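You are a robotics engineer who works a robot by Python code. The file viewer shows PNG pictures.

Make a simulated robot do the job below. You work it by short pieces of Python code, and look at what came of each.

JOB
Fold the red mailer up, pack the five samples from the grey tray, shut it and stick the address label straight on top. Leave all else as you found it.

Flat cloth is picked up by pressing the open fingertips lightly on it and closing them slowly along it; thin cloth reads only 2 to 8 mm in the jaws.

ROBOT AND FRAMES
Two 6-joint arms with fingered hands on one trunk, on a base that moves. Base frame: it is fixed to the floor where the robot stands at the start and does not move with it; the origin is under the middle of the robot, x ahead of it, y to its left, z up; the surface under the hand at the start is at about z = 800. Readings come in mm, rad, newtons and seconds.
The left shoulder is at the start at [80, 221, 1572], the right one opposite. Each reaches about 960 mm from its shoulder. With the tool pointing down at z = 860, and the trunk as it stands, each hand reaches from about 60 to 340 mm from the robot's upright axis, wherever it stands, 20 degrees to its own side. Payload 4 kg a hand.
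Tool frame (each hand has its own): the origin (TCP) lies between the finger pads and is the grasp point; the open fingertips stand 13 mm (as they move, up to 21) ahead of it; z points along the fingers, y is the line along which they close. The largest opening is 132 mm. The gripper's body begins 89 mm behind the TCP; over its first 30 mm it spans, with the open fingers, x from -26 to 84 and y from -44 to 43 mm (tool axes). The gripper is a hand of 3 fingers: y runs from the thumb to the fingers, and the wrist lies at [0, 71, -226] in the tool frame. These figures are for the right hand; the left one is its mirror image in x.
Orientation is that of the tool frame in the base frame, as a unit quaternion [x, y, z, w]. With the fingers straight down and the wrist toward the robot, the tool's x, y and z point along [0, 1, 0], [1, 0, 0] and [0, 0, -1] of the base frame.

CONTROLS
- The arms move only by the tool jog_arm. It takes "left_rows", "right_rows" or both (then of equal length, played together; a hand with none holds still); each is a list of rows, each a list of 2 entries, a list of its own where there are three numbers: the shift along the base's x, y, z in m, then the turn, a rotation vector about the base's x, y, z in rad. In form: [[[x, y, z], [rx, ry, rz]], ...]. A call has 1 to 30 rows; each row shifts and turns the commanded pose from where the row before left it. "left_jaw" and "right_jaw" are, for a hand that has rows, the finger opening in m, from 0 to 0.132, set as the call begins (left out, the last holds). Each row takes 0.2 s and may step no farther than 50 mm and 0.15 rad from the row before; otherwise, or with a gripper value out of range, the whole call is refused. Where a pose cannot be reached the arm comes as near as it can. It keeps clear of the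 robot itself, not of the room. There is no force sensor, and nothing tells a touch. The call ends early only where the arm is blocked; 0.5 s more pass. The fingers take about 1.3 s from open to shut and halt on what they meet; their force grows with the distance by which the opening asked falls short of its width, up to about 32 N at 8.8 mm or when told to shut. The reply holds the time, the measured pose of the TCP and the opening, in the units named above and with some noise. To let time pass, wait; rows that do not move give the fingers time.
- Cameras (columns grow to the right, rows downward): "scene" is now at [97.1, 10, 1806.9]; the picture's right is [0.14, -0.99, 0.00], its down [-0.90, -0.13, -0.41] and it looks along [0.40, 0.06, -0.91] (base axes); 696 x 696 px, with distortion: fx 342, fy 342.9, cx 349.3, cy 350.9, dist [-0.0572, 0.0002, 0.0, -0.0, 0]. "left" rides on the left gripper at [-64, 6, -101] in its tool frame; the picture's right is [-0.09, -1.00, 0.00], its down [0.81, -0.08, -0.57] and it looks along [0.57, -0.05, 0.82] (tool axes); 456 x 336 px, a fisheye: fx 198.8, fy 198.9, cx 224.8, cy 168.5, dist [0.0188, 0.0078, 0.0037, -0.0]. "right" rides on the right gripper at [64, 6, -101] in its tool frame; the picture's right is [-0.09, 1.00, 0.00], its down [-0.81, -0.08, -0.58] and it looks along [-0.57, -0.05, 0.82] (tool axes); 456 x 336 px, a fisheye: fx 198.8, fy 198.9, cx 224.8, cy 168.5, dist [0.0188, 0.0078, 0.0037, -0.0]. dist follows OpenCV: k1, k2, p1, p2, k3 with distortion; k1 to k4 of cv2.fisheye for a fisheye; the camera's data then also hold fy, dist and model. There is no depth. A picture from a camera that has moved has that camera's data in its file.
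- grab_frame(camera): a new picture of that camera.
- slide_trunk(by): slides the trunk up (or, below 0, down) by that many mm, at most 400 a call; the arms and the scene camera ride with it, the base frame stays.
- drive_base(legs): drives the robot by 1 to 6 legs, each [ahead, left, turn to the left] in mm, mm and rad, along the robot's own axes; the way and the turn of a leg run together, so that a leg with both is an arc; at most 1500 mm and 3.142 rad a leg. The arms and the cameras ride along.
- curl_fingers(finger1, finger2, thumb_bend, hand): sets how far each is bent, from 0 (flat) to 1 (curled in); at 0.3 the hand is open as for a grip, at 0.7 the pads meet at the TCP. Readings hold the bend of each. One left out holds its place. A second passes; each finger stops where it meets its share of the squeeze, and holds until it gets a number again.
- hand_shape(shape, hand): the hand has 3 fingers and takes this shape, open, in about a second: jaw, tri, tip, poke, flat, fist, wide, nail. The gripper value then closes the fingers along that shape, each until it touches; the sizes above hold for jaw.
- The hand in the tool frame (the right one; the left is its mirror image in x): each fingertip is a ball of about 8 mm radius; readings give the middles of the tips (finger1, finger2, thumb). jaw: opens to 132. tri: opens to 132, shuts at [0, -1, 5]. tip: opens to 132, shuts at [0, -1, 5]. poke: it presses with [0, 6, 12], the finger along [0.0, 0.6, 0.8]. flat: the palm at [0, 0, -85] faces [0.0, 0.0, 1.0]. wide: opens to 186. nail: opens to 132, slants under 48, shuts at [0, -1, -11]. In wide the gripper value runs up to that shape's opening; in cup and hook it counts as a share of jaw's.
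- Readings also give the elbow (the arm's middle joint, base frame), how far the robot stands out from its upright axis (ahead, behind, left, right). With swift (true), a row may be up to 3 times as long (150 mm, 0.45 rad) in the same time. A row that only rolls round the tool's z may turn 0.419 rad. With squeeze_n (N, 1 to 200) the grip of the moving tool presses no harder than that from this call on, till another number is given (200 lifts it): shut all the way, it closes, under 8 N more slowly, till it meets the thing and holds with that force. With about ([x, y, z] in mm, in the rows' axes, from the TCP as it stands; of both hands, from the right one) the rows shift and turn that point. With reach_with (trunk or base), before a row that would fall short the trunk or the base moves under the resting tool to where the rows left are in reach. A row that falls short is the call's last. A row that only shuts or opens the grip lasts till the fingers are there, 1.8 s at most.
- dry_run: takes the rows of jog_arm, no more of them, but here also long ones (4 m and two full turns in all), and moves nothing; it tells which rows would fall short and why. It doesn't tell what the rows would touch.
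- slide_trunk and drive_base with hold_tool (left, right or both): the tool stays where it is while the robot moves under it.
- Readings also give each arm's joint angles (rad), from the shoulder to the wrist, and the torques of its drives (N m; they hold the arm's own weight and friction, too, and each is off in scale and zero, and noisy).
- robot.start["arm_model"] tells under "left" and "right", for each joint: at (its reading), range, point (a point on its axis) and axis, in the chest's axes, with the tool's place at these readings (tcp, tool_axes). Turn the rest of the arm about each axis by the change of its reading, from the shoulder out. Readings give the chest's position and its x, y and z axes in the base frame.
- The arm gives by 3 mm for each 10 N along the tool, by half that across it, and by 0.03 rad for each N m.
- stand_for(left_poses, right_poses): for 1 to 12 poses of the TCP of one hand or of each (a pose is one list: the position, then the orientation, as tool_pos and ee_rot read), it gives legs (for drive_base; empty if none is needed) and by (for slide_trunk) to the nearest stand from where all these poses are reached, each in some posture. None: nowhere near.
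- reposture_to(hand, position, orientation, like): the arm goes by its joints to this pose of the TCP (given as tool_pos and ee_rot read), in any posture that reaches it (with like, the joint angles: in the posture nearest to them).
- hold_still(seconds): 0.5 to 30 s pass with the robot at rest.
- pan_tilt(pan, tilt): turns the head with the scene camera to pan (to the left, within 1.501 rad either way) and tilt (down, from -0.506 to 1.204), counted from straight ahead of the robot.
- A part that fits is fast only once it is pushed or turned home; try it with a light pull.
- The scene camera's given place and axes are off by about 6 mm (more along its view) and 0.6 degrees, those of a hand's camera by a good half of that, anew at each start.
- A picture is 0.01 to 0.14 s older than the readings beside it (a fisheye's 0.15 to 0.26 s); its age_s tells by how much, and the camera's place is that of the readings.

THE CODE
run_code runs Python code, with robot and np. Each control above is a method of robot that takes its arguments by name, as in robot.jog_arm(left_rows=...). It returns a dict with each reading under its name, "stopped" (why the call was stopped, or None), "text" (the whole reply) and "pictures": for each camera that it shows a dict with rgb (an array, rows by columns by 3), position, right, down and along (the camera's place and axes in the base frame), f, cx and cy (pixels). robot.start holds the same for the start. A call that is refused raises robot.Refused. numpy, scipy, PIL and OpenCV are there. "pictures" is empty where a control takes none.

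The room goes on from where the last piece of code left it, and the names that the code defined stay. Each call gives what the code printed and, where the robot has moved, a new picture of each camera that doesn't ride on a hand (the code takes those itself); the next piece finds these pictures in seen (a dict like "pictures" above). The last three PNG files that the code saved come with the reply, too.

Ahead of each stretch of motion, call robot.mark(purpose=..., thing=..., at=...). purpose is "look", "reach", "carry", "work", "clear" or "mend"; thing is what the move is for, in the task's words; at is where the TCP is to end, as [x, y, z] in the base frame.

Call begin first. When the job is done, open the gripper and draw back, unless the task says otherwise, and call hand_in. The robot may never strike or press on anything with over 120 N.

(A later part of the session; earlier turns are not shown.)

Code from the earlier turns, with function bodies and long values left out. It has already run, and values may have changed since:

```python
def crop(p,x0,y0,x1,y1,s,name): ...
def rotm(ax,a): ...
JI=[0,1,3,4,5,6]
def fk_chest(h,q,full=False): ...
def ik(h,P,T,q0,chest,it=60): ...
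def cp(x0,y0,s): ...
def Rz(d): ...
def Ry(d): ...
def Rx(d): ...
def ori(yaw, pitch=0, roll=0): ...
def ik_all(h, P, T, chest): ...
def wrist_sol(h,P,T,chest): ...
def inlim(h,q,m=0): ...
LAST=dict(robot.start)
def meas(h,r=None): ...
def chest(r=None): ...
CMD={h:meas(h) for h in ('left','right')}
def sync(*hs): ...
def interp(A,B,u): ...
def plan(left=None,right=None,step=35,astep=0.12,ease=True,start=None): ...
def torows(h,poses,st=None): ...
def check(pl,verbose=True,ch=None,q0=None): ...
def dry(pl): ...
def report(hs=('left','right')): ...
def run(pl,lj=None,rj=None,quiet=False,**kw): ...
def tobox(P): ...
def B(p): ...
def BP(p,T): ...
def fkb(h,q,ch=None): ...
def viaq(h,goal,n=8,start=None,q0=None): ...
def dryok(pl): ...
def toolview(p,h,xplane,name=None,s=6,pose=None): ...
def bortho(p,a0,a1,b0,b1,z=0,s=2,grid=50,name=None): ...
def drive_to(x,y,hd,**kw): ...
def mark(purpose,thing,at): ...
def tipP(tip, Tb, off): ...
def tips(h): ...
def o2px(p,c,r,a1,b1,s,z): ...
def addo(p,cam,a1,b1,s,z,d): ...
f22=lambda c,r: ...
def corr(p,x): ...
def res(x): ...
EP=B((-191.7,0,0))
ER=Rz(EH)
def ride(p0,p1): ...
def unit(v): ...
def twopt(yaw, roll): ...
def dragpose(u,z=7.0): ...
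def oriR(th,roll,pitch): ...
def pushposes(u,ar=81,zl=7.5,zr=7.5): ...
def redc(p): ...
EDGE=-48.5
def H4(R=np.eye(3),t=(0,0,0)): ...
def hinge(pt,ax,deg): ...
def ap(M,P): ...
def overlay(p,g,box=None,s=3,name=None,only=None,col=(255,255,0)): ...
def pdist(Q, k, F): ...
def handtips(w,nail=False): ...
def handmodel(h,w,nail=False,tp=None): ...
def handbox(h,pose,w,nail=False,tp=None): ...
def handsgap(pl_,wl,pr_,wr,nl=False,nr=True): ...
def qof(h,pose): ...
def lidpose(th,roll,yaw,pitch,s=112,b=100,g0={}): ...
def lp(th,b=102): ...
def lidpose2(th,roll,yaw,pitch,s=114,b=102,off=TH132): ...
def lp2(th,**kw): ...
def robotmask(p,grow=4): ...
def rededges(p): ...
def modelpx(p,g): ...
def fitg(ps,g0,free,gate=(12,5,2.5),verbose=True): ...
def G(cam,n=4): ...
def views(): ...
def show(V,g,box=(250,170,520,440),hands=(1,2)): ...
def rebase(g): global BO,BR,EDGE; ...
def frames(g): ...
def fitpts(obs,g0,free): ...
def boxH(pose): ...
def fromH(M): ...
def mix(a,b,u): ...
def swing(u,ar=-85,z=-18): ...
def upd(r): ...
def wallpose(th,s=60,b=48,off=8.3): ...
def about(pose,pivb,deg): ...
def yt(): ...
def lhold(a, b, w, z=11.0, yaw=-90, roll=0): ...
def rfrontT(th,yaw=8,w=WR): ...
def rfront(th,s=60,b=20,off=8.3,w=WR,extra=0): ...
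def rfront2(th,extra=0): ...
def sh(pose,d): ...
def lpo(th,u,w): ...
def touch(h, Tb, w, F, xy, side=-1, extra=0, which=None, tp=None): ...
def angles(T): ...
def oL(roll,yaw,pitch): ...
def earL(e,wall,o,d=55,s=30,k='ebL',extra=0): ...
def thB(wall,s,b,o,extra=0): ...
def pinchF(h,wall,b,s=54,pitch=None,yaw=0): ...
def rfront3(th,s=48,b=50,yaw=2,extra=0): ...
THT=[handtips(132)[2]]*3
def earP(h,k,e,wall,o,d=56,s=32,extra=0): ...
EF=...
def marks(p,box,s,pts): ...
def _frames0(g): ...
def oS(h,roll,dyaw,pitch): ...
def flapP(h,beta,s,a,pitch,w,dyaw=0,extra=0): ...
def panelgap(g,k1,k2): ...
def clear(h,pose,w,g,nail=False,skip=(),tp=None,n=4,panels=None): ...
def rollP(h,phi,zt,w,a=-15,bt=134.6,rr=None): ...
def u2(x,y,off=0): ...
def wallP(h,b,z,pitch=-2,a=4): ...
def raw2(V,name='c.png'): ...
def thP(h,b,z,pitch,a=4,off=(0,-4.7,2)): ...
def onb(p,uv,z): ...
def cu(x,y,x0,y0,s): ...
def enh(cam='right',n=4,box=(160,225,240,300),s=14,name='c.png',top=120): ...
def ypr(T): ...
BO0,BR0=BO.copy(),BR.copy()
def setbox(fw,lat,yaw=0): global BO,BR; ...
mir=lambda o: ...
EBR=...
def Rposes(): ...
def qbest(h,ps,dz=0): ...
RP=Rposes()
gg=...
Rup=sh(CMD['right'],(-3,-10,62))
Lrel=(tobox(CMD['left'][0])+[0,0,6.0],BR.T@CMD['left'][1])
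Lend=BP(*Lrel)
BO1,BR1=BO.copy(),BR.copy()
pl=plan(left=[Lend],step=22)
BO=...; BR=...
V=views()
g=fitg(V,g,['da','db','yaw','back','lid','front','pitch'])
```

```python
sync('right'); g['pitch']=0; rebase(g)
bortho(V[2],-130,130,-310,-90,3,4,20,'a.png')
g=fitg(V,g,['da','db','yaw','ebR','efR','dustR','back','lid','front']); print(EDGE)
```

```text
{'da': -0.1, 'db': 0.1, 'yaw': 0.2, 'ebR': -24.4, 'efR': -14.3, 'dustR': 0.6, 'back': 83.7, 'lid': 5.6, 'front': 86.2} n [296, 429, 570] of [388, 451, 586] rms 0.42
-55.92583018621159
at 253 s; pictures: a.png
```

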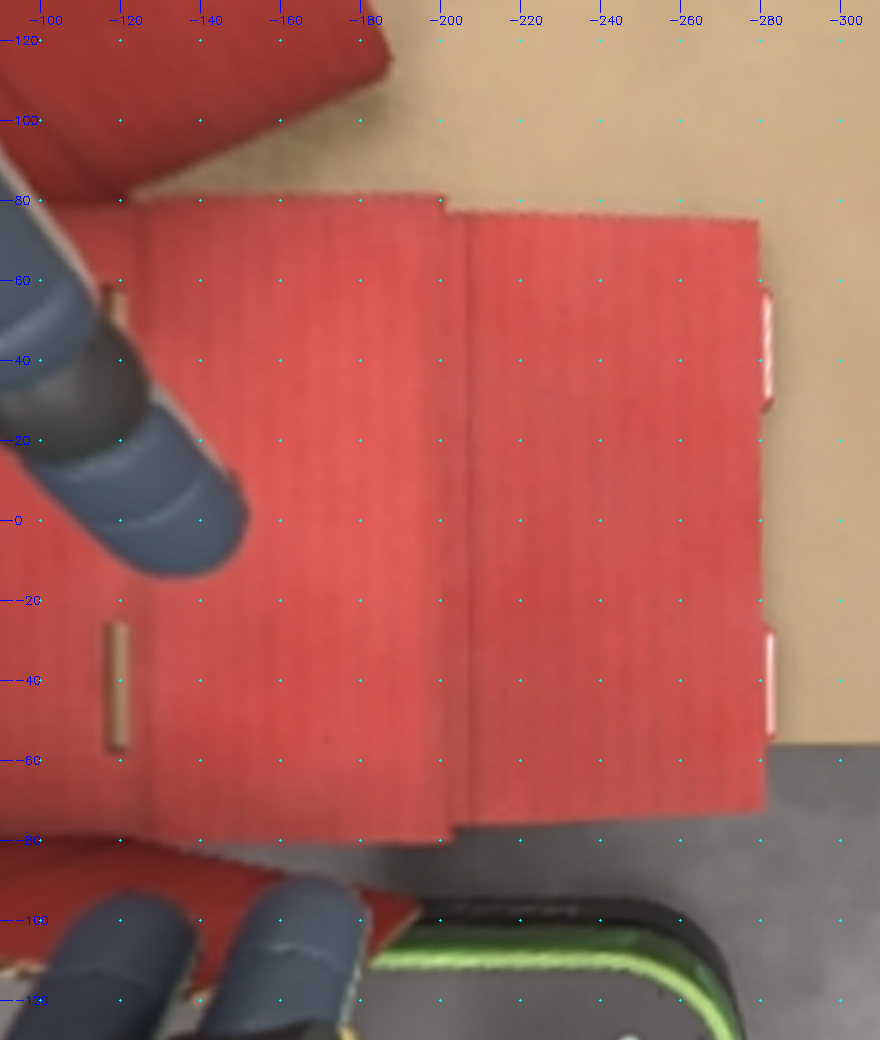

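```python
g.update(back=86,lid=2,ebR=-25.5,dustR=-2); rebase(g); EDGE=-56
EBR[0]=(-26,86,(38,-102,88),66,-8)
def ebP(i): e,wl,oo,d,x=EBR[i]; return earP('right','ebR',e,wl,mir(oo),d=d,extra=x)
R0=ebP(0); Rpre=sh(R0,(-5,-60,22))
Lpress=tipP((-5,66,11),ori(-172,0,9),(0,0,4.5))
Lup=sh(CMD['left'],(0,-6,30)); Lmid=tipP((-8,72,95),ori(-135,2,6),(0,0,4.5)); Llow=tipP((-5,66,30),ori(-172,0,9),(0,0,4.5))
RW=viaq('right',Rpre,6)
for p_ in RW+[interp(Rpre,R0,u) for u in (.33,.66,1)]: print(tobox(p_[0]).round(0),clear('right',p_,132,g,n=3))
gL={**g,'db':-2.5}
pl=plan(left=[Lup,Lmid,Llow])
for p_ in pl['left']: print(tobox(p_[0]).round(0),clear('left',p_,30,gL,n=3))
check(pl); check(plan(right=RW+[R0]))
```

```text
[ -40. -190.   71.] [('efR/f2tip', 9.7), ('outR/thtip', 43.1), ('stripR/thtip', 44.4)]
[ -25. -182.   50.] [('efR/f2tip', -7.1), ('outR/thtip', 10.9), ('table/thtip', 13.9)]
[  -6. -181.   45.] [('outR/thtip', -4.5), ('table/thtip', -1.5), ('stripR/thtip', 5.2)]
[  17. -187.   55.] [('outR/thtip', -3.5), ('table/thtip', -0.5), ('stripR/thtip', 0.2)]
[  45. -204.   78.] [('ebR/thtip', 14.8), ('table/thtip', 15.5), ('outR/thtip', 18.8)]
[  76. -235.  112.] [('ebR/thtip', 32.9), ('table/thtip', 44.3), ('inR/thtip', 58.5)]
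[  77. -215.  104.] [('ebR/thtip', 14.0), ('table/thtip', 37.1), ('dustR/f2tip', 47.4)]
[  79. -195.   97.] [('ebR/thtip', 0.1), ('table/thtip', 29.8), ('dustR/f2tip', 39.1)]
[  81. -175.   90.] [('ebR/thmid', 1.5), ('table/thtip', 22.3), ('dustR/f2mid', 31.5)]
[ -2. 123.  91.] [('inL/f2tip', 9.3), ('stripL/f2tip', 9.3), ('outL/f2tip', 15.2)]
[ -2. 116. 103.] [('stripL/thtip', 18.2), ('outL/thtip', 18.2), ('inL/f1tip', 22.0)]
[ -3. 109. 103.] [('stripL/thtip', 13.7), ('outL/thtip', 13.7), ('inL/thtip', 16.9)]
[ -4. 102. 102.] [('outL/thtip', 11.1), ('stripL/thtip', 11.1), ('inL/thtip', 12.4)]
[ -5.  94. 101.] [('inL/thtip', 10.2), ('stripL/thtip', 10.2), ('outL/thtip', 11.4)]
[ -6.  87. 101.] [('inL/thtip', 11.5), ('stripL/thtip', 11.5), ('outL/thtip', 15.0)]
[ -7.  80. 100.] [('inL/thtip', 16.0), ('stripL/thtip', 16.0), ('outL/thtip', 20.9)]
[ -8.  73. 100.] [('inL/thtip', 22.6), ('stripL/thtip', 22.6), ('outL/thtip', 28.2)]
[-8. 71. 89.] [('inL/thtip', 20.0), ('stripL/thtip', 20.0), ('outL/thmid', 25.7)]
[-7. 70. 77.] [('inL/thmid', 17.5), ('stripL/thmid', 17.5), ('ebL/thmid', 22.2)]
[-7. 69. 65.] [('inL/thmid', 16.4), ('stripL/thmid', 16.4), ('ebL/thmid', 19.9)]
[-6. 68. 53.] [('front/f1mid', 14.6), ('inL/thmid', 16.6), ('stripL/thmid', 16.6)]
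[-5. 67. 40.] [('front/f1mid', 12.1), ('stripL/thmid', 20.5), ('inL/thmid', 20.5)]
[-5. 67. 34.] [('front/f1mid', 12.3), ('base/f1tip', 17.1), ('table/f1tip', 20.1)]
left 14 rows; q end [-0.17 -0.11  1.71 -0.11 -0.9  -2.74] min [-0.29 -0.11  1.62 -0.73 -1.86 -2.74] max [-0.17  0.12  1.85 -0.11 -0.9  -1.5 ] maxdq 0.16  
right 17 rows; q end [ 0.2   0.42  0.8   0.96 -1.22 -2.63] min [-0.27 -0.17  0.8  -0.11 -1.35 -2.93] max [ 0.3   0.42  1.97  0.96 -1.15 -2.63] maxdq 0.09
at 253 s; pictures: none, as the robot has not moved
```

```python
def boxdist(h,pose,w,lo,hi):
    S,lab=handmodel(h,w,False,None); Q=S[:,:3]@pose[1].T+pose[0]
    d=np.linalg.norm(np.maximum(np.maximum(np.array(lo)-Q,Q-np.array(hi)),0),axis=1)-S[:,3]; i=d.argmin(); return round(float(d[i])),str(lab[i])
PRN=((600,-300,800),(755,-155,895))
Rm=interp(CMD['right'],Rpre,0.5); Rm=sh(Rm,(-10,-25,22))
plR=plan(right=[Rm,Rpre,R0],astep=0.14)
for p_ in plR['right']: print(tobox(p_[0]).round(0),clear('right',p_,132,g,n=2),boxdist('right',p_,132,*PRN))
check(plR)
```

```text
[ -48. -204.  110.] [('efR/f2tip', 41.6), ('dustR/thmid', 59.5)] (216, 'thtip')
[ -39. -211.  114.] [('efR/f2tip', 47.3), ('dustR/thmid', 55.5)] (202, 'thmid')
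[ -30. -218.  118.] [('efR/f2tip', 55.9), ('dustR/thmid', 56.5)] (186, 'thmid')
[ -21. -225.  121.] [('dustR/thmid', 61.2), ('efR/f2tip', 66.9)] (170, 'thmid')
[ -12. -232.  125.] [('dustR/thmid', 68.1), ('ebR/thtip', 77.3)] (153, 'thmid')
[  -3. -239.  129.] [('dustR/thtip', 74.8), ('ebR/thtip', 77.4)] (138, 'thmid')
[   7. -242.  130.] [('ebR/thtip', 73.4), ('dustR/thtip', 78.0)] (124, 'thmid')
[  20. -241.  127.] [('ebR/thtip', 64.0), ('inR/thtip', 74.7)] (113, 'thmid')
[  32. -239.  123.] [('ebR/thtip', 55.3), ('inR/thtip', 68.0)] (102, 'thprox')
[  44. -238.  120.] [('ebR/thtip', 47.4), ('table/thtip', 61.9)] (86, 'palm')
[  56. -237.  117.] [('ebR/thtip', 40.6), ('table/thtip', 54.7)] (70, 'palm')
[  68. -235.  113.] [('ebR/thtip', 35.3), ('table/thtip', 48.1)] (57, 'palm')
[  77. -222.  107.] [('ebR/thtip', 20.5), ('table/thtip', 39.6)] (51, 'palm')
[  79. -190.   95.] [('ebR/thtip', 0.5), ('table/thtip', 28.1)] (54, 'palm')
[  81. -175.   90.] [('ebR/thmid', 1.5), ('table/thtip', 22.3)] (60, 'palm')
right 15 rows; q end [ 0.2   0.42  0.8   0.96 -1.22 -2.63] min [-0.24 -0.17  0.8  -0.08 -1.46 -2.95] max [ 0.31  0.42  2.    0.96 -1.17 -2.63] maxdq 0.16
at 253 s; pictures: none, as the robot has not moved
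```

```python
Rpre=sh(R0,(10,-48,18)); Rm=sh(interp(CMD['right'],Rpre,0.55),(-10,-25,22))
Lpress=tipP((-5,66,4.5),ori(-172,0,9),(0,0,4.5)); Llow=tipP((-5,66,22),ori(-172,0,9),(0,0,4.5))
mark('reach','hold the mailer down and reach behind the right back ear',Lpress[0])
pl=plan(left=[Lup,Lmid],right=[interp(CMD['right'],Rm,0.15),Rm],astep=0.13); pl={h:[CMD[h]]+p for h,p in pl.items()}
if check(pl) and dryok(pl) and run(pl,lj=30,rj=132):
    Vm=G('left',3)
    pl=plan(left=[Llow,Lpress],right=[Rpre,Rpre],step=[35,7],astep=0.13)
    if check(pl) and dryok(pl): run(pl,lj=0)
print(tips('left').round(1))
V=views(); g=fitg(V,g,['da','db','yaw','ebR','efR','dustR','back','lid','front']); show(V,g,(220,170,490,440)); crop(Vm,0,0,456,336,3,'c.png');
```

```text
left 10 rows; q end [-0.29 -0.05  1.85 -0.54 -1.4  -2.04] min [-0.29 -0.05  1.58 -0.73 -1.87 -2.04] max [-0.23  0.12  1.85 -0.54 -1.4  -1.47] maxdq 0.08  
right 10 rows; q end [ 0.19  0.15  1.6   0.5  -1.45 -2.79] min [-0.29 -0.19  1.6  -0.15 -1.45 -2.95] max [ 0.19  0.15  2.01  0.5  -1.14 -2.79] maxdq 0.10  
left box [ -8.1  72.3 102.2] err [ 0.2 -0.1  2.7] rot [0.1 0.2 0.2] w 29.7 tq [ 0.9   7.46  7.18 -0.55  0.18 -0.13]
right box [  17.6 -234.9  131.6] err [1.2 2.6 2. ] rot [ 0.4 -0.2 -0.2] w 132.0 tq [ 1.57 14.97  9.28  0.57  0.19  0.17]
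left 10 rows; q end [-0.17 -0.11  1.63 -0.11 -0.82 -2.73] min [-0.28 -0.11  1.63 -0.52 -1.35 -2.73] max [-0.17 -0.06  1.85 -0.11 -0.82 -2.08] maxdq 0.14  
right 10 rows; q end [ 0.29  0.47  0.77  0.94 -1.3  -2.66] min [ 0.2   0.17  0.77  0.54 -1.44 -2.77] max [ 0.29  0.47  1.55  0.94 -1.3  -2.65] maxdq 0.16  
left box [-4.6 66.  13.8] err [ 0.5 -0.7  4.9] rot [ 0.2 -0.2  0. ] w 0.0 tq [ 1.36  4.68  2.66 -0.75  0.51 -0.38]
right box [  92.3 -219.6  108.5] err [1.7 3.  1. ] rot [-0.2  0.1 -0.2] w 132.0 tq [ 1.12 21.76  8.74  1.   -0.27  0.25]
[[-4.8 77.6 10.6]
 [-1.3 54.2 13.4]
 [-7.8 66.3 15.7]]
{'da': 0.1, 'db': -1.3, 'yaw': 0.0, 'ebR': -26.4, 'efR': -15.2, 'dustR': -1.8, 'back': 86.2, 'lid': 2.0, 'front': 81.7} n [403, 501, 456] of [489, 542, 475] rms 0.76
at 260 s; pictures: scene, a.png, b.png, c.png
```

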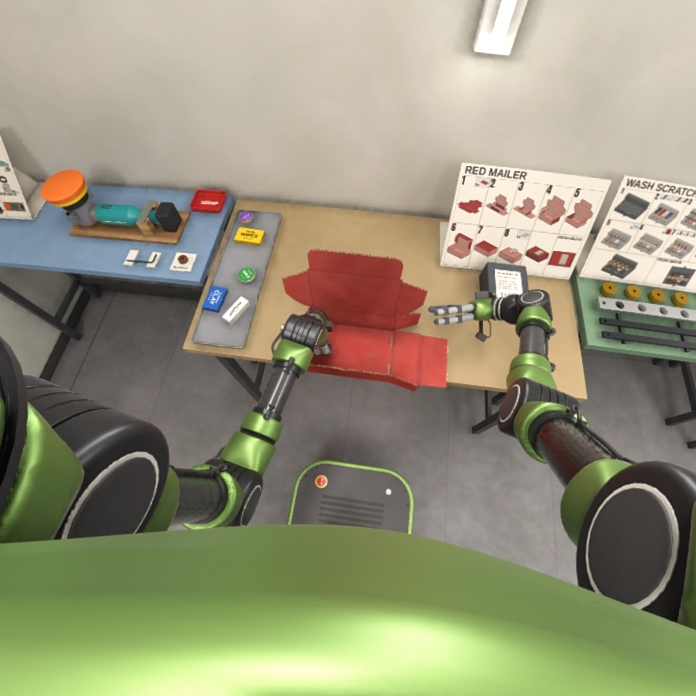

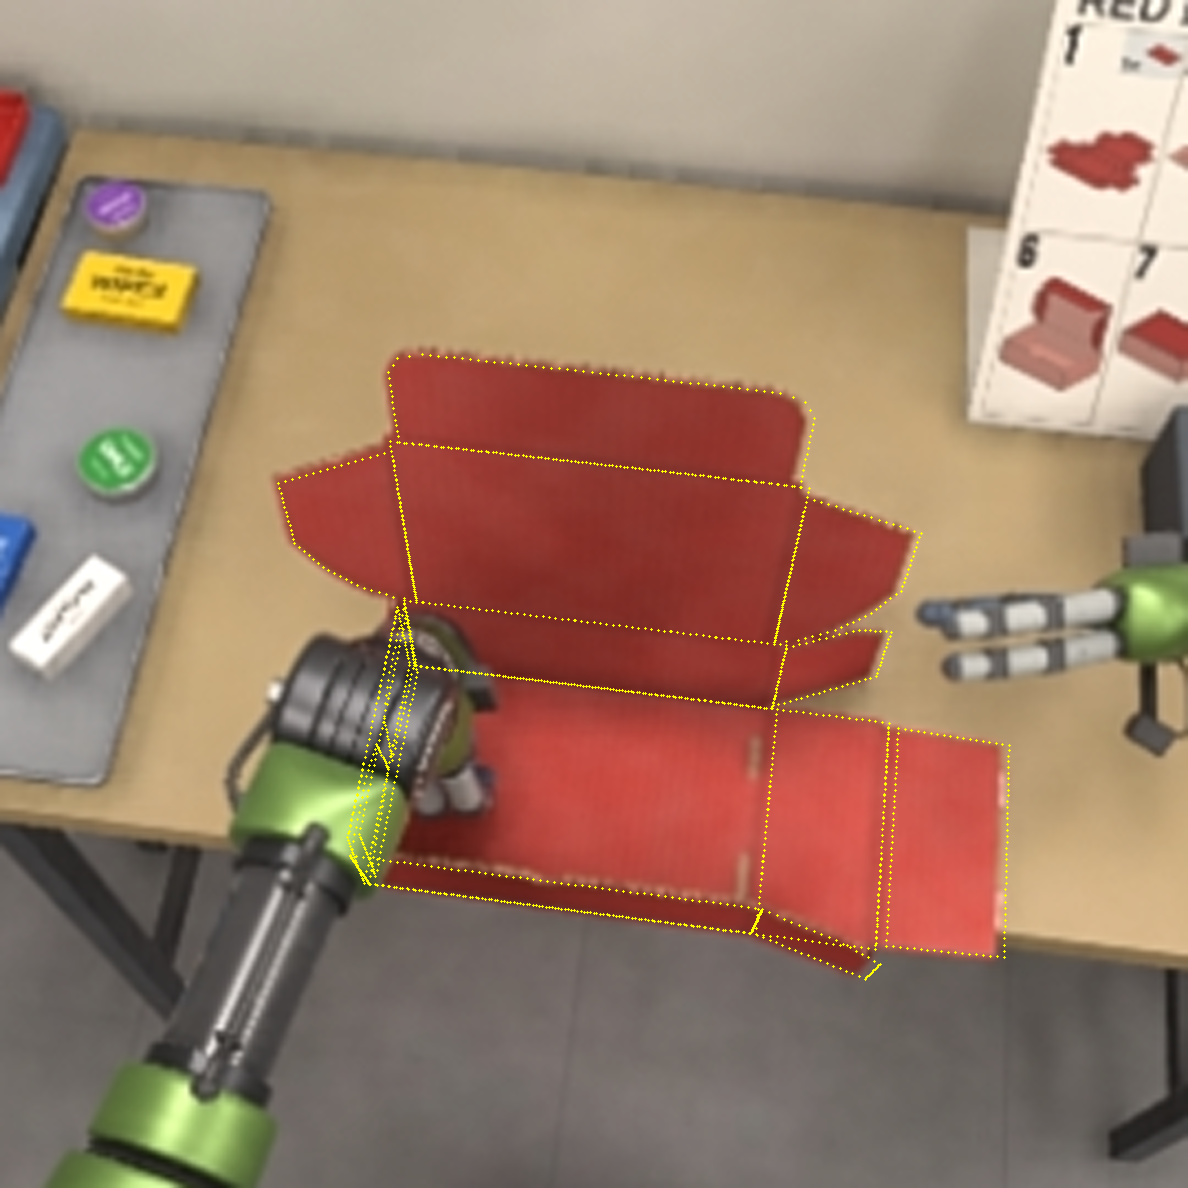

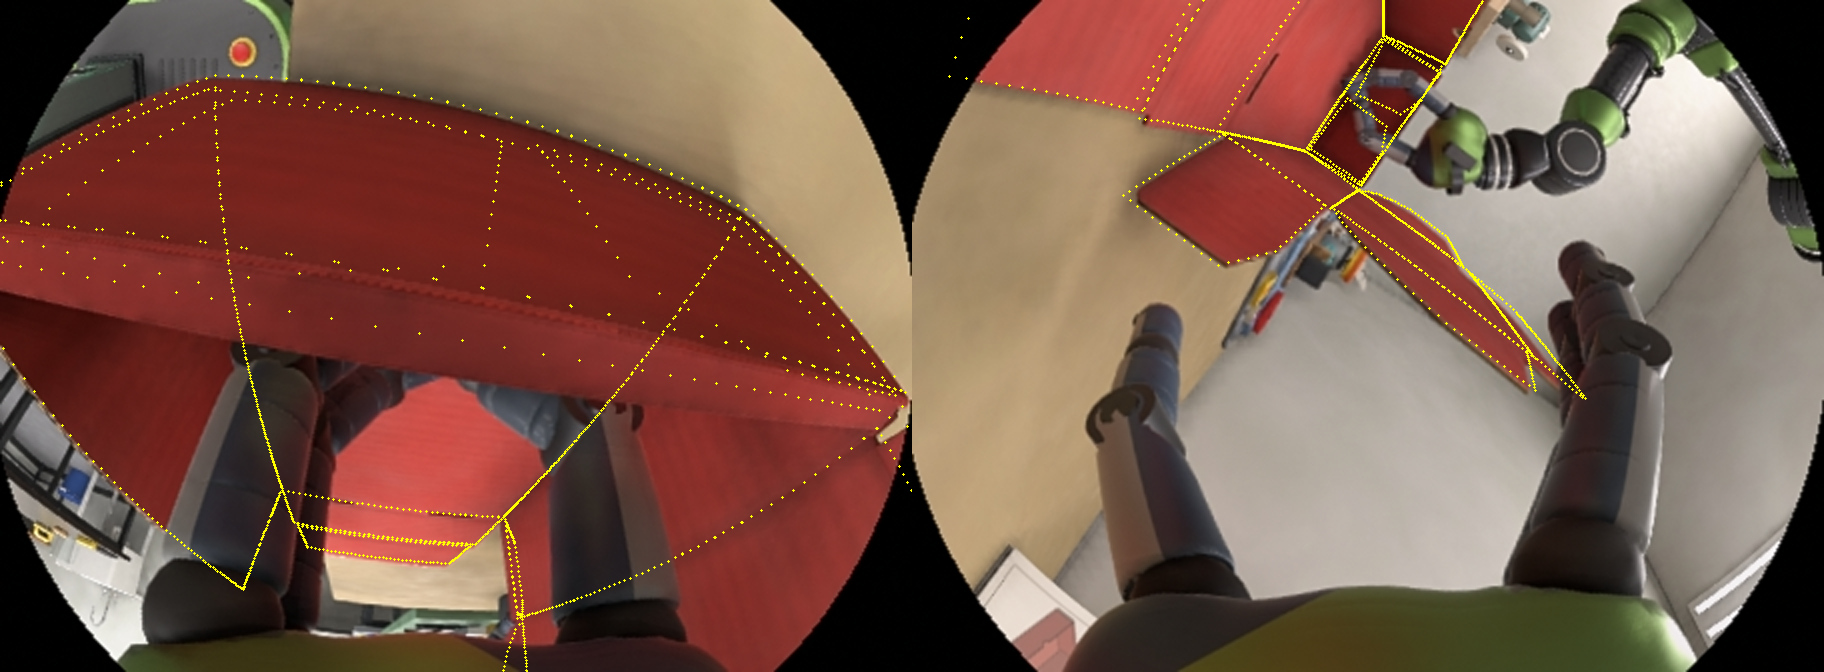

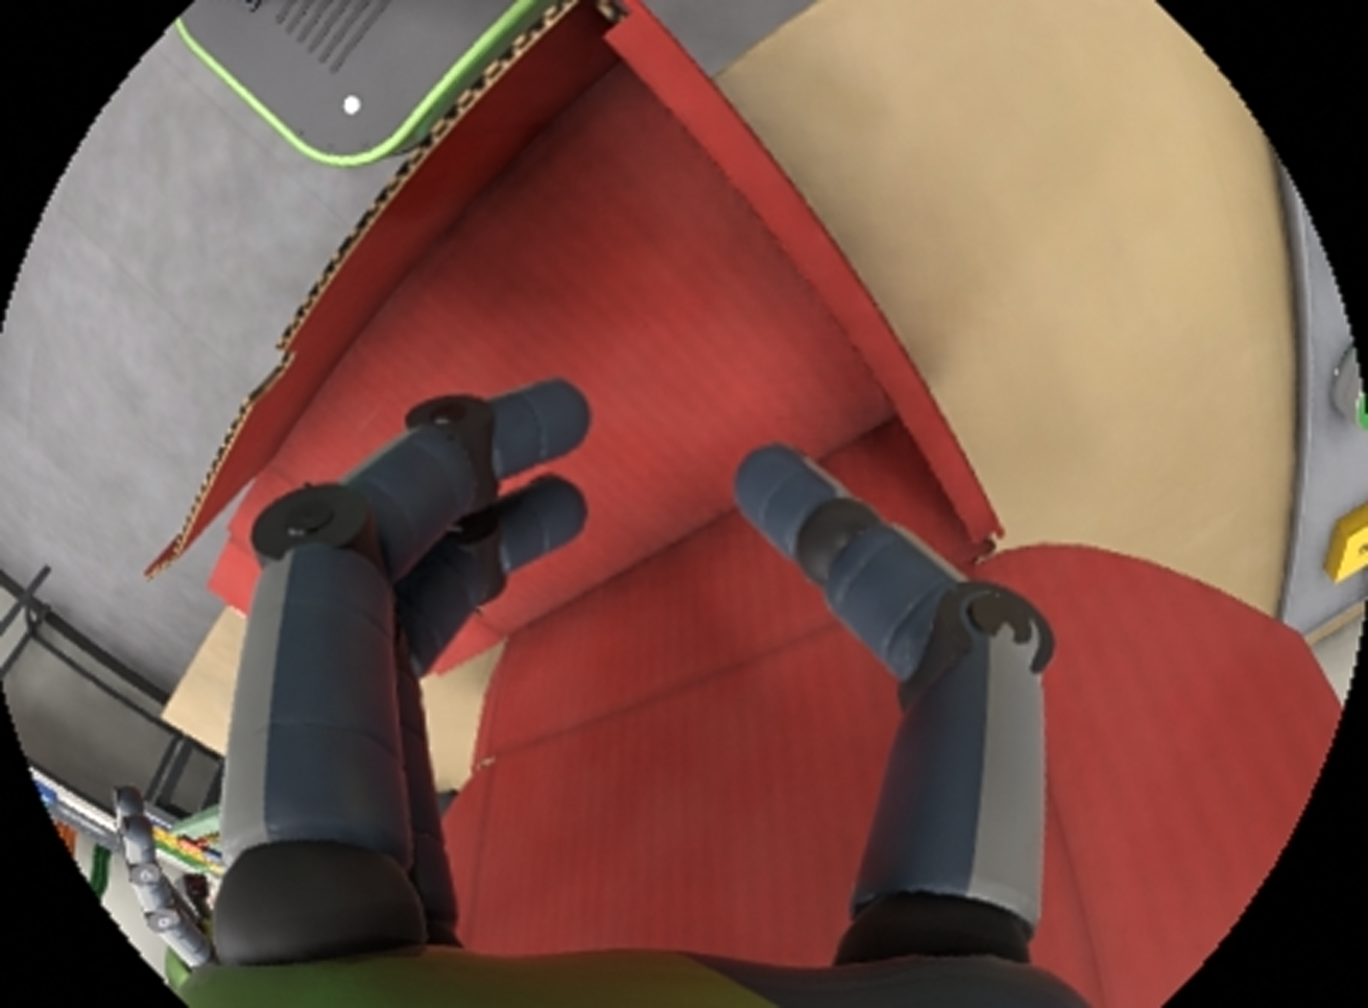

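```python
P,T=CMD['right']; CMD['right']=(P+BR@np.array([1.5,2.8,1.0]),T)
g['front']=86; g['db']=-0.5
EBR[-1]=(165,85,(27,-61,65),56,0)
W=[ebP(i) for i in range(len(EBR))]
mark('work','fold the right back ear in',W[-1][0])
Lp=sh(CMD['left'],(0,0,-3.5))
pl=plan(right=W,left=[Lp]*len(W),step=22,astep=0.12)
print(min(boxdist('right',p_,132,*PRN) for p_ in pl['right']))
if check(pl) and dryok(pl) and run(pl):
    V=views(); g2=fitg(V,{**g,'ebR':163},['da','db','yaw','back','lid']); show(V,g2,(220,170,490,440)); raw2(V); print(tips('right').round(1))
```

```text
(41, 'palm')
left 13 rows; q end [-0.17 -0.1   1.62 -0.11 -0.81 -2.72] min [-0.17 -0.1   1.62 -0.11 -0.82 -2.72] max [-0.17 -0.1   1.63 -0.11 -0.81 -2.72] maxdq 0.01  
right 13 rows; q end [-0.29 -0.14  1.59  0.28 -0.72 -1.01] min [-0.29 -0.15  0.77  0.28 -1.35 -2.65] max [ 0.27  0.47  1.64  0.95 -0.72 -1.01] maxdq 0.18  
left box [-5.3 65.3 12.5] err [-0.2 -1.4  7.1] rot [ 0.1 -0.4  0. ] w 0.0 tq [ 1.06  4.16  1.89 -0.96  0.19 -0.48]
right box [ 39.2 -48.  104.2] err [-0.5 -0.7  0.7] rot [-0.3 -0.1 -0.1] w 131.9 tq [1.67 9.46 8.95 0.48 0.88 0.17]
{'da': -1.1, 'db': 0.8, 'yaw': -0.1, 'back': 83.9, 'lid': 4.5} n [301, 452, 199] of [391, 477, 272] rms 0.80
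[[ 14.8 -11.5 165.2]
 [ 34.8 -21.9 174.8]
 [ 59.6 -72.3  36.3]]
at 264 s; pictures: scene, a.png, b.png, c.png
```

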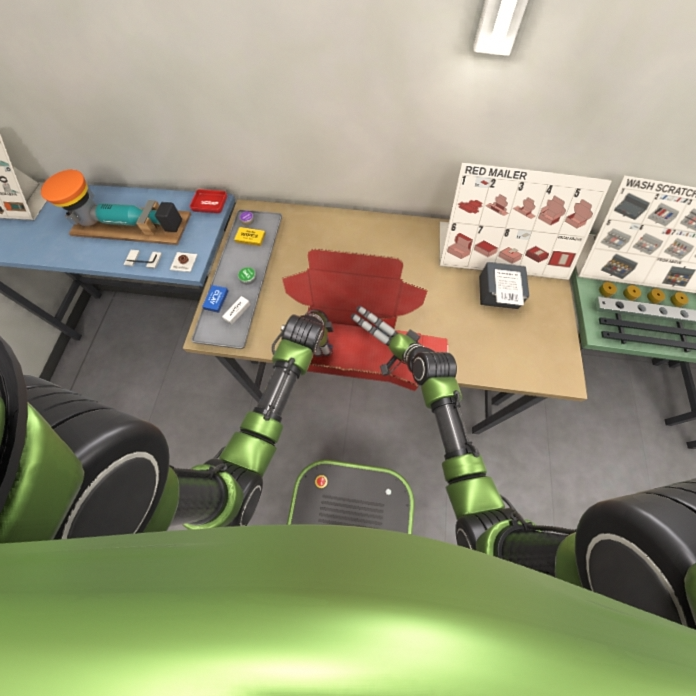

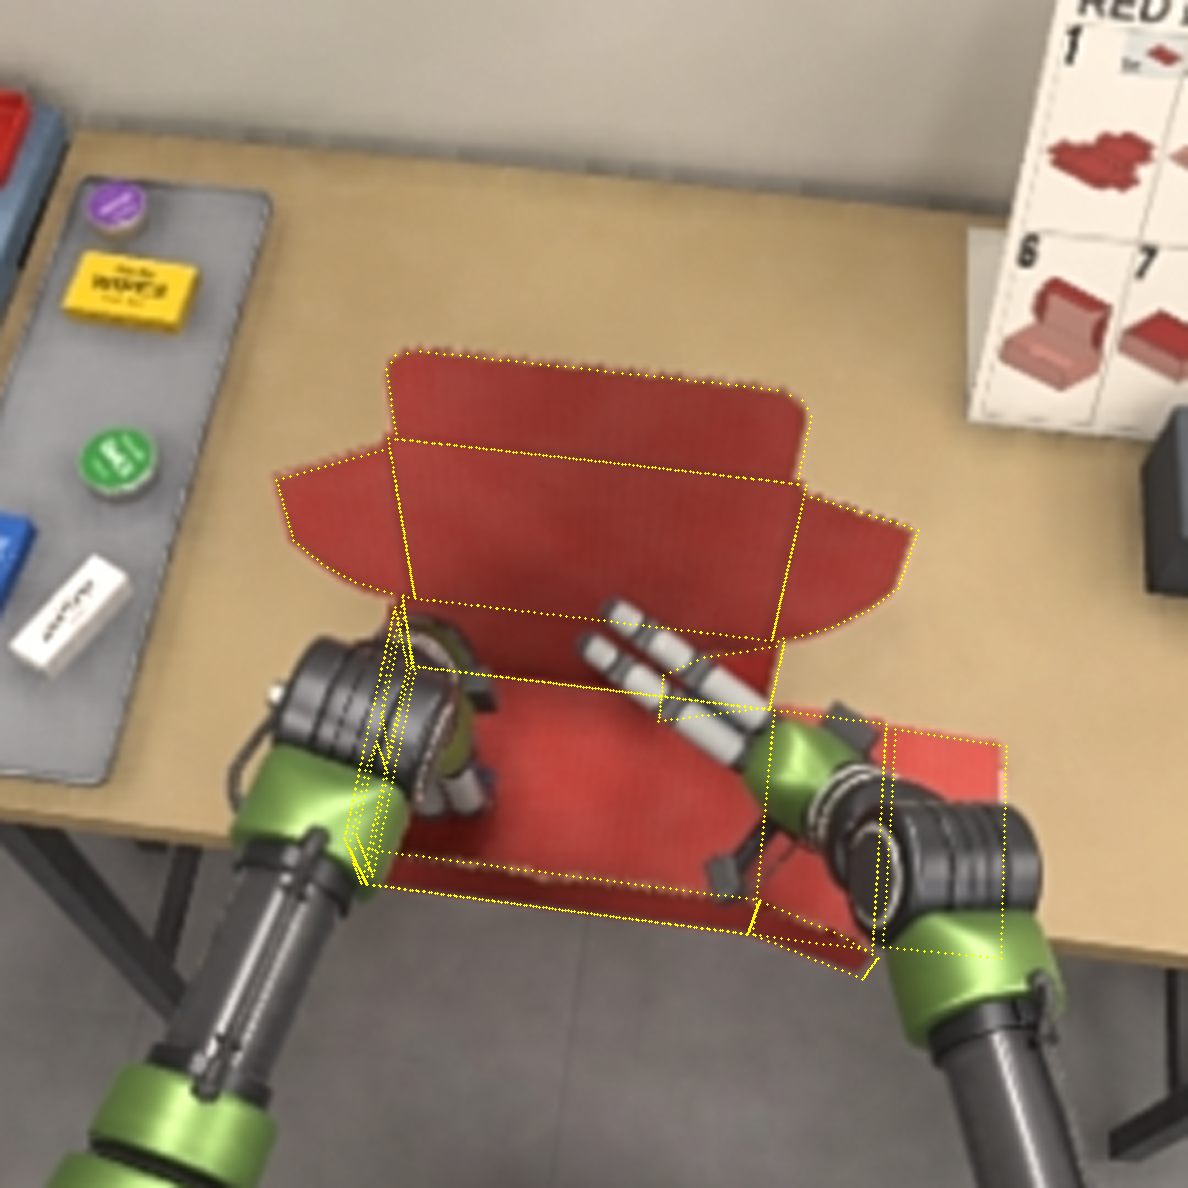

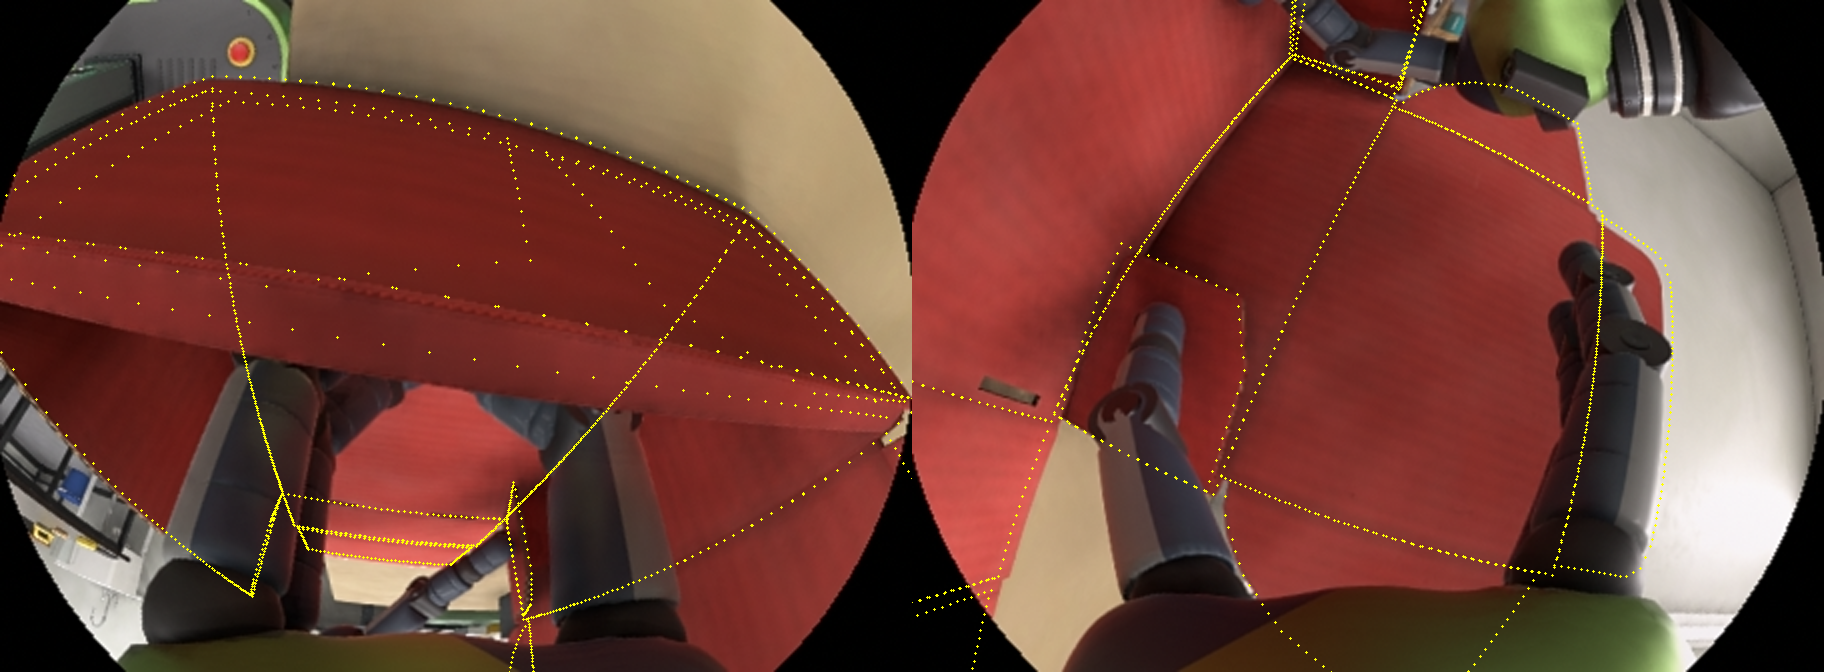

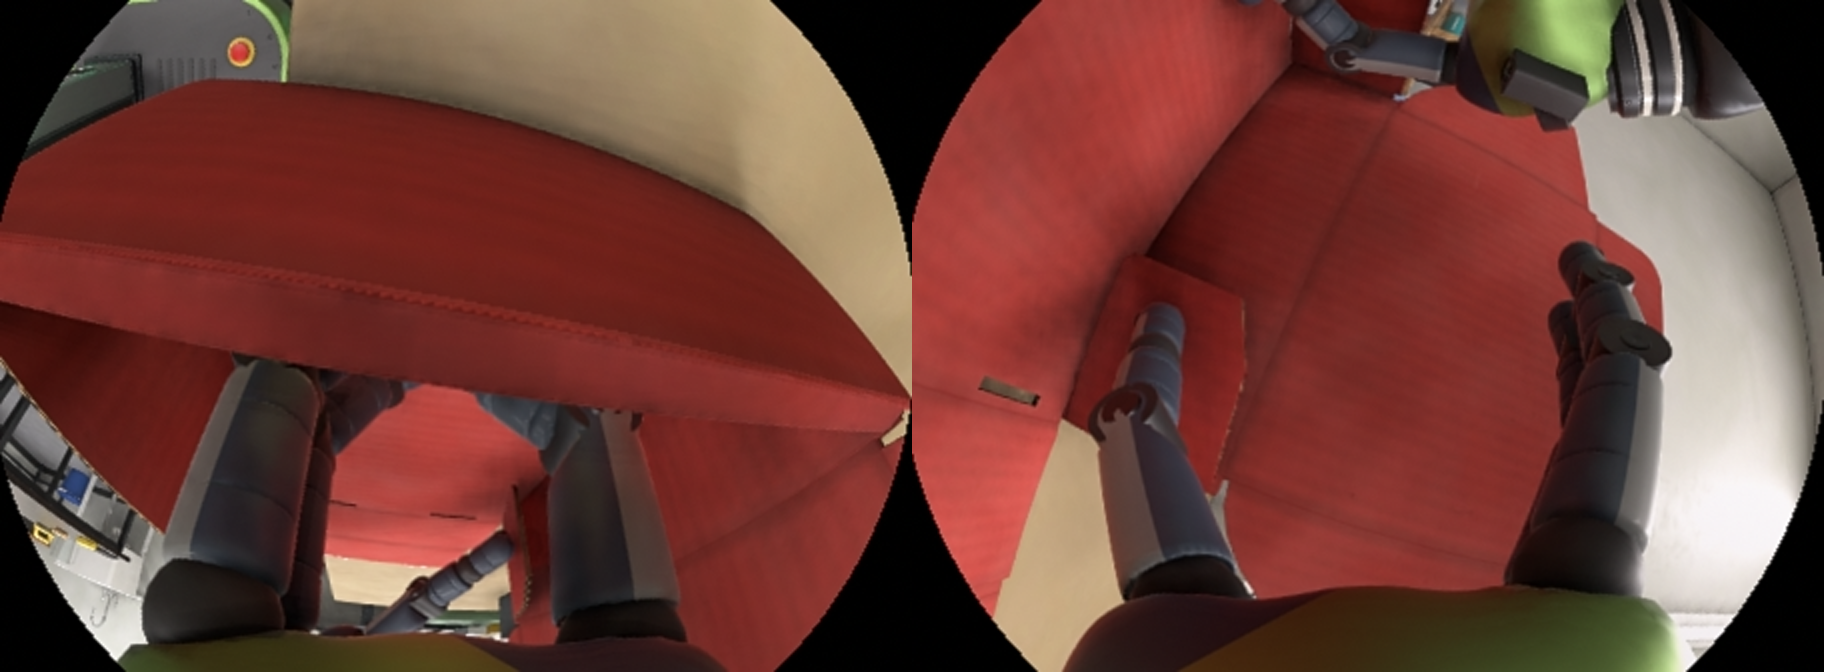

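```python
g.update(ebR=97,back=85.5)
def efP(i): e,oo,d,x=EF[i]; return earP('right','efR',e,86.5,mir(oo),d=d,extra=x)
def thumbP(th,o,w=132): return tipP(th,oL(*o),(0,-8.7-w/2,4.3))
E0=efP(0); print(tobox(E0[0]+E0[1]@np.array(THT[0])))
Wb=[ebP(8),ebP(7),ebP(6),thumbP((15,-150,35),(12,80,76))]
Wa=[thumbP((-55,-222,36),(4,74,76)),thumbP((-105,-218,36),(0,68,76)),E0]
pl=plan(right=Wb+Wa,step=[22]*4+[35,35,25])
for p_ in pl['right'][4:]: print(tobox(p_[0]).round(0),clear('right',p_,132,g,n=3))
check(pl)
```

```text
[-117.05 -176.82   31.29]
[   4. -126.  108.] [('ebR/thtip', 16.7), ('outR/thtip', 24.6), ('table/thtip', 27.6)]
[  -8. -149.  108.] [('outR/thtip', 24.0), ('table/thtip', 27.0), ('stripR/thmid', 34.4)]
[ -28. -174.  109.] [('outR/thtip', 24.3), ('stripR/thtip', 26.8), ('table/thtip', 27.3)]
[ -49. -200.  109.] [('inR/thtip', 24.7), ('stripR/thtip', 25.2), ('outR/thtip', 26.8)]
[ -78. -207.  110.] [('efR/thtip', 23.7), ('inR/thtip', 25.0), ('stripR/thtip', 27.2)]
[-102. -198.  109.] [('efR/thtip', 6.0), ('outR/thtip', 34.8), ('inR/thtip', 35.8)]
[-108. -176.  106.] [('efR/thtip', 3.8), ('outR/thtip', 36.5), ('stripR/thtip', 40.4)]
[-111. -164.  105.] [('efR/thtip', 10.0), ('outR/thtip', 38.2), ('stripR/thtip', 46.1)]
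right 12 rows; q end [ 0.25 -0.39  1.86  0.63 -1.4  -1.5 ] min [-0.26 -0.39  1.55  0.34 -1.53 -1.71] max [ 0.38 -0.06  1.86  0.67 -0.77 -1.09] maxdq 0.17
at 264 s; pictures: none, as the robot has not moved
```

```python
upd(robot.hold_still(seconds=3.5))
Wa=[thumbP((-55,-224,36),(4,74,76)),thumbP((-112,-222,36),(0,68,76)),sh(E0,(-3,0,0))]
mark('reach','get behind the right front ear',Wa[-1][0])
pl=plan(right=Wb+Wa,step=[20]*4+[35,35,25])
if check(pl) and dryok(pl) and run(pl):
    V=views(); g2=fitg(V,g,['da','db','yaw','back','lid','efR','ebR']); show(V,g2,(220,170,490,440)); raw2(V); print(tips('right').round(1))
```

```text
right 13 rows; q end [ 0.26 -0.39  1.86  0.63 -1.4  -1.5 ] min [-0.26 -0.39  1.53  0.34 -1.54 -1.71] max [ 0.4  -0.04  1.86  0.68 -0.77 -1.09] maxdq 0.17  
right box [-114.9 -166.3  106.5] err [-0.4 -2.   1.6] rot [-0.2 -0.  -0.1] w 131.9 tq [ 1.59 -0.17  8.88  0.99  0.01  0.09]
{'da': -0.9, 'db': 0.9, 'yaw': 0.0, 'back': 84.1, 'lid': 4.2, 'efR': -12.5, 'ebR': 88.0} n [383, 441, 427] of [469, 466, 461] rms 0.62
[[-117.4 -141.6  177.5]
 [ -94.3 -150.   177.2]
 [-120.6 -179.3   32.4]]
at 270 s; pictures: scene, a.png, b.png, c.png
```

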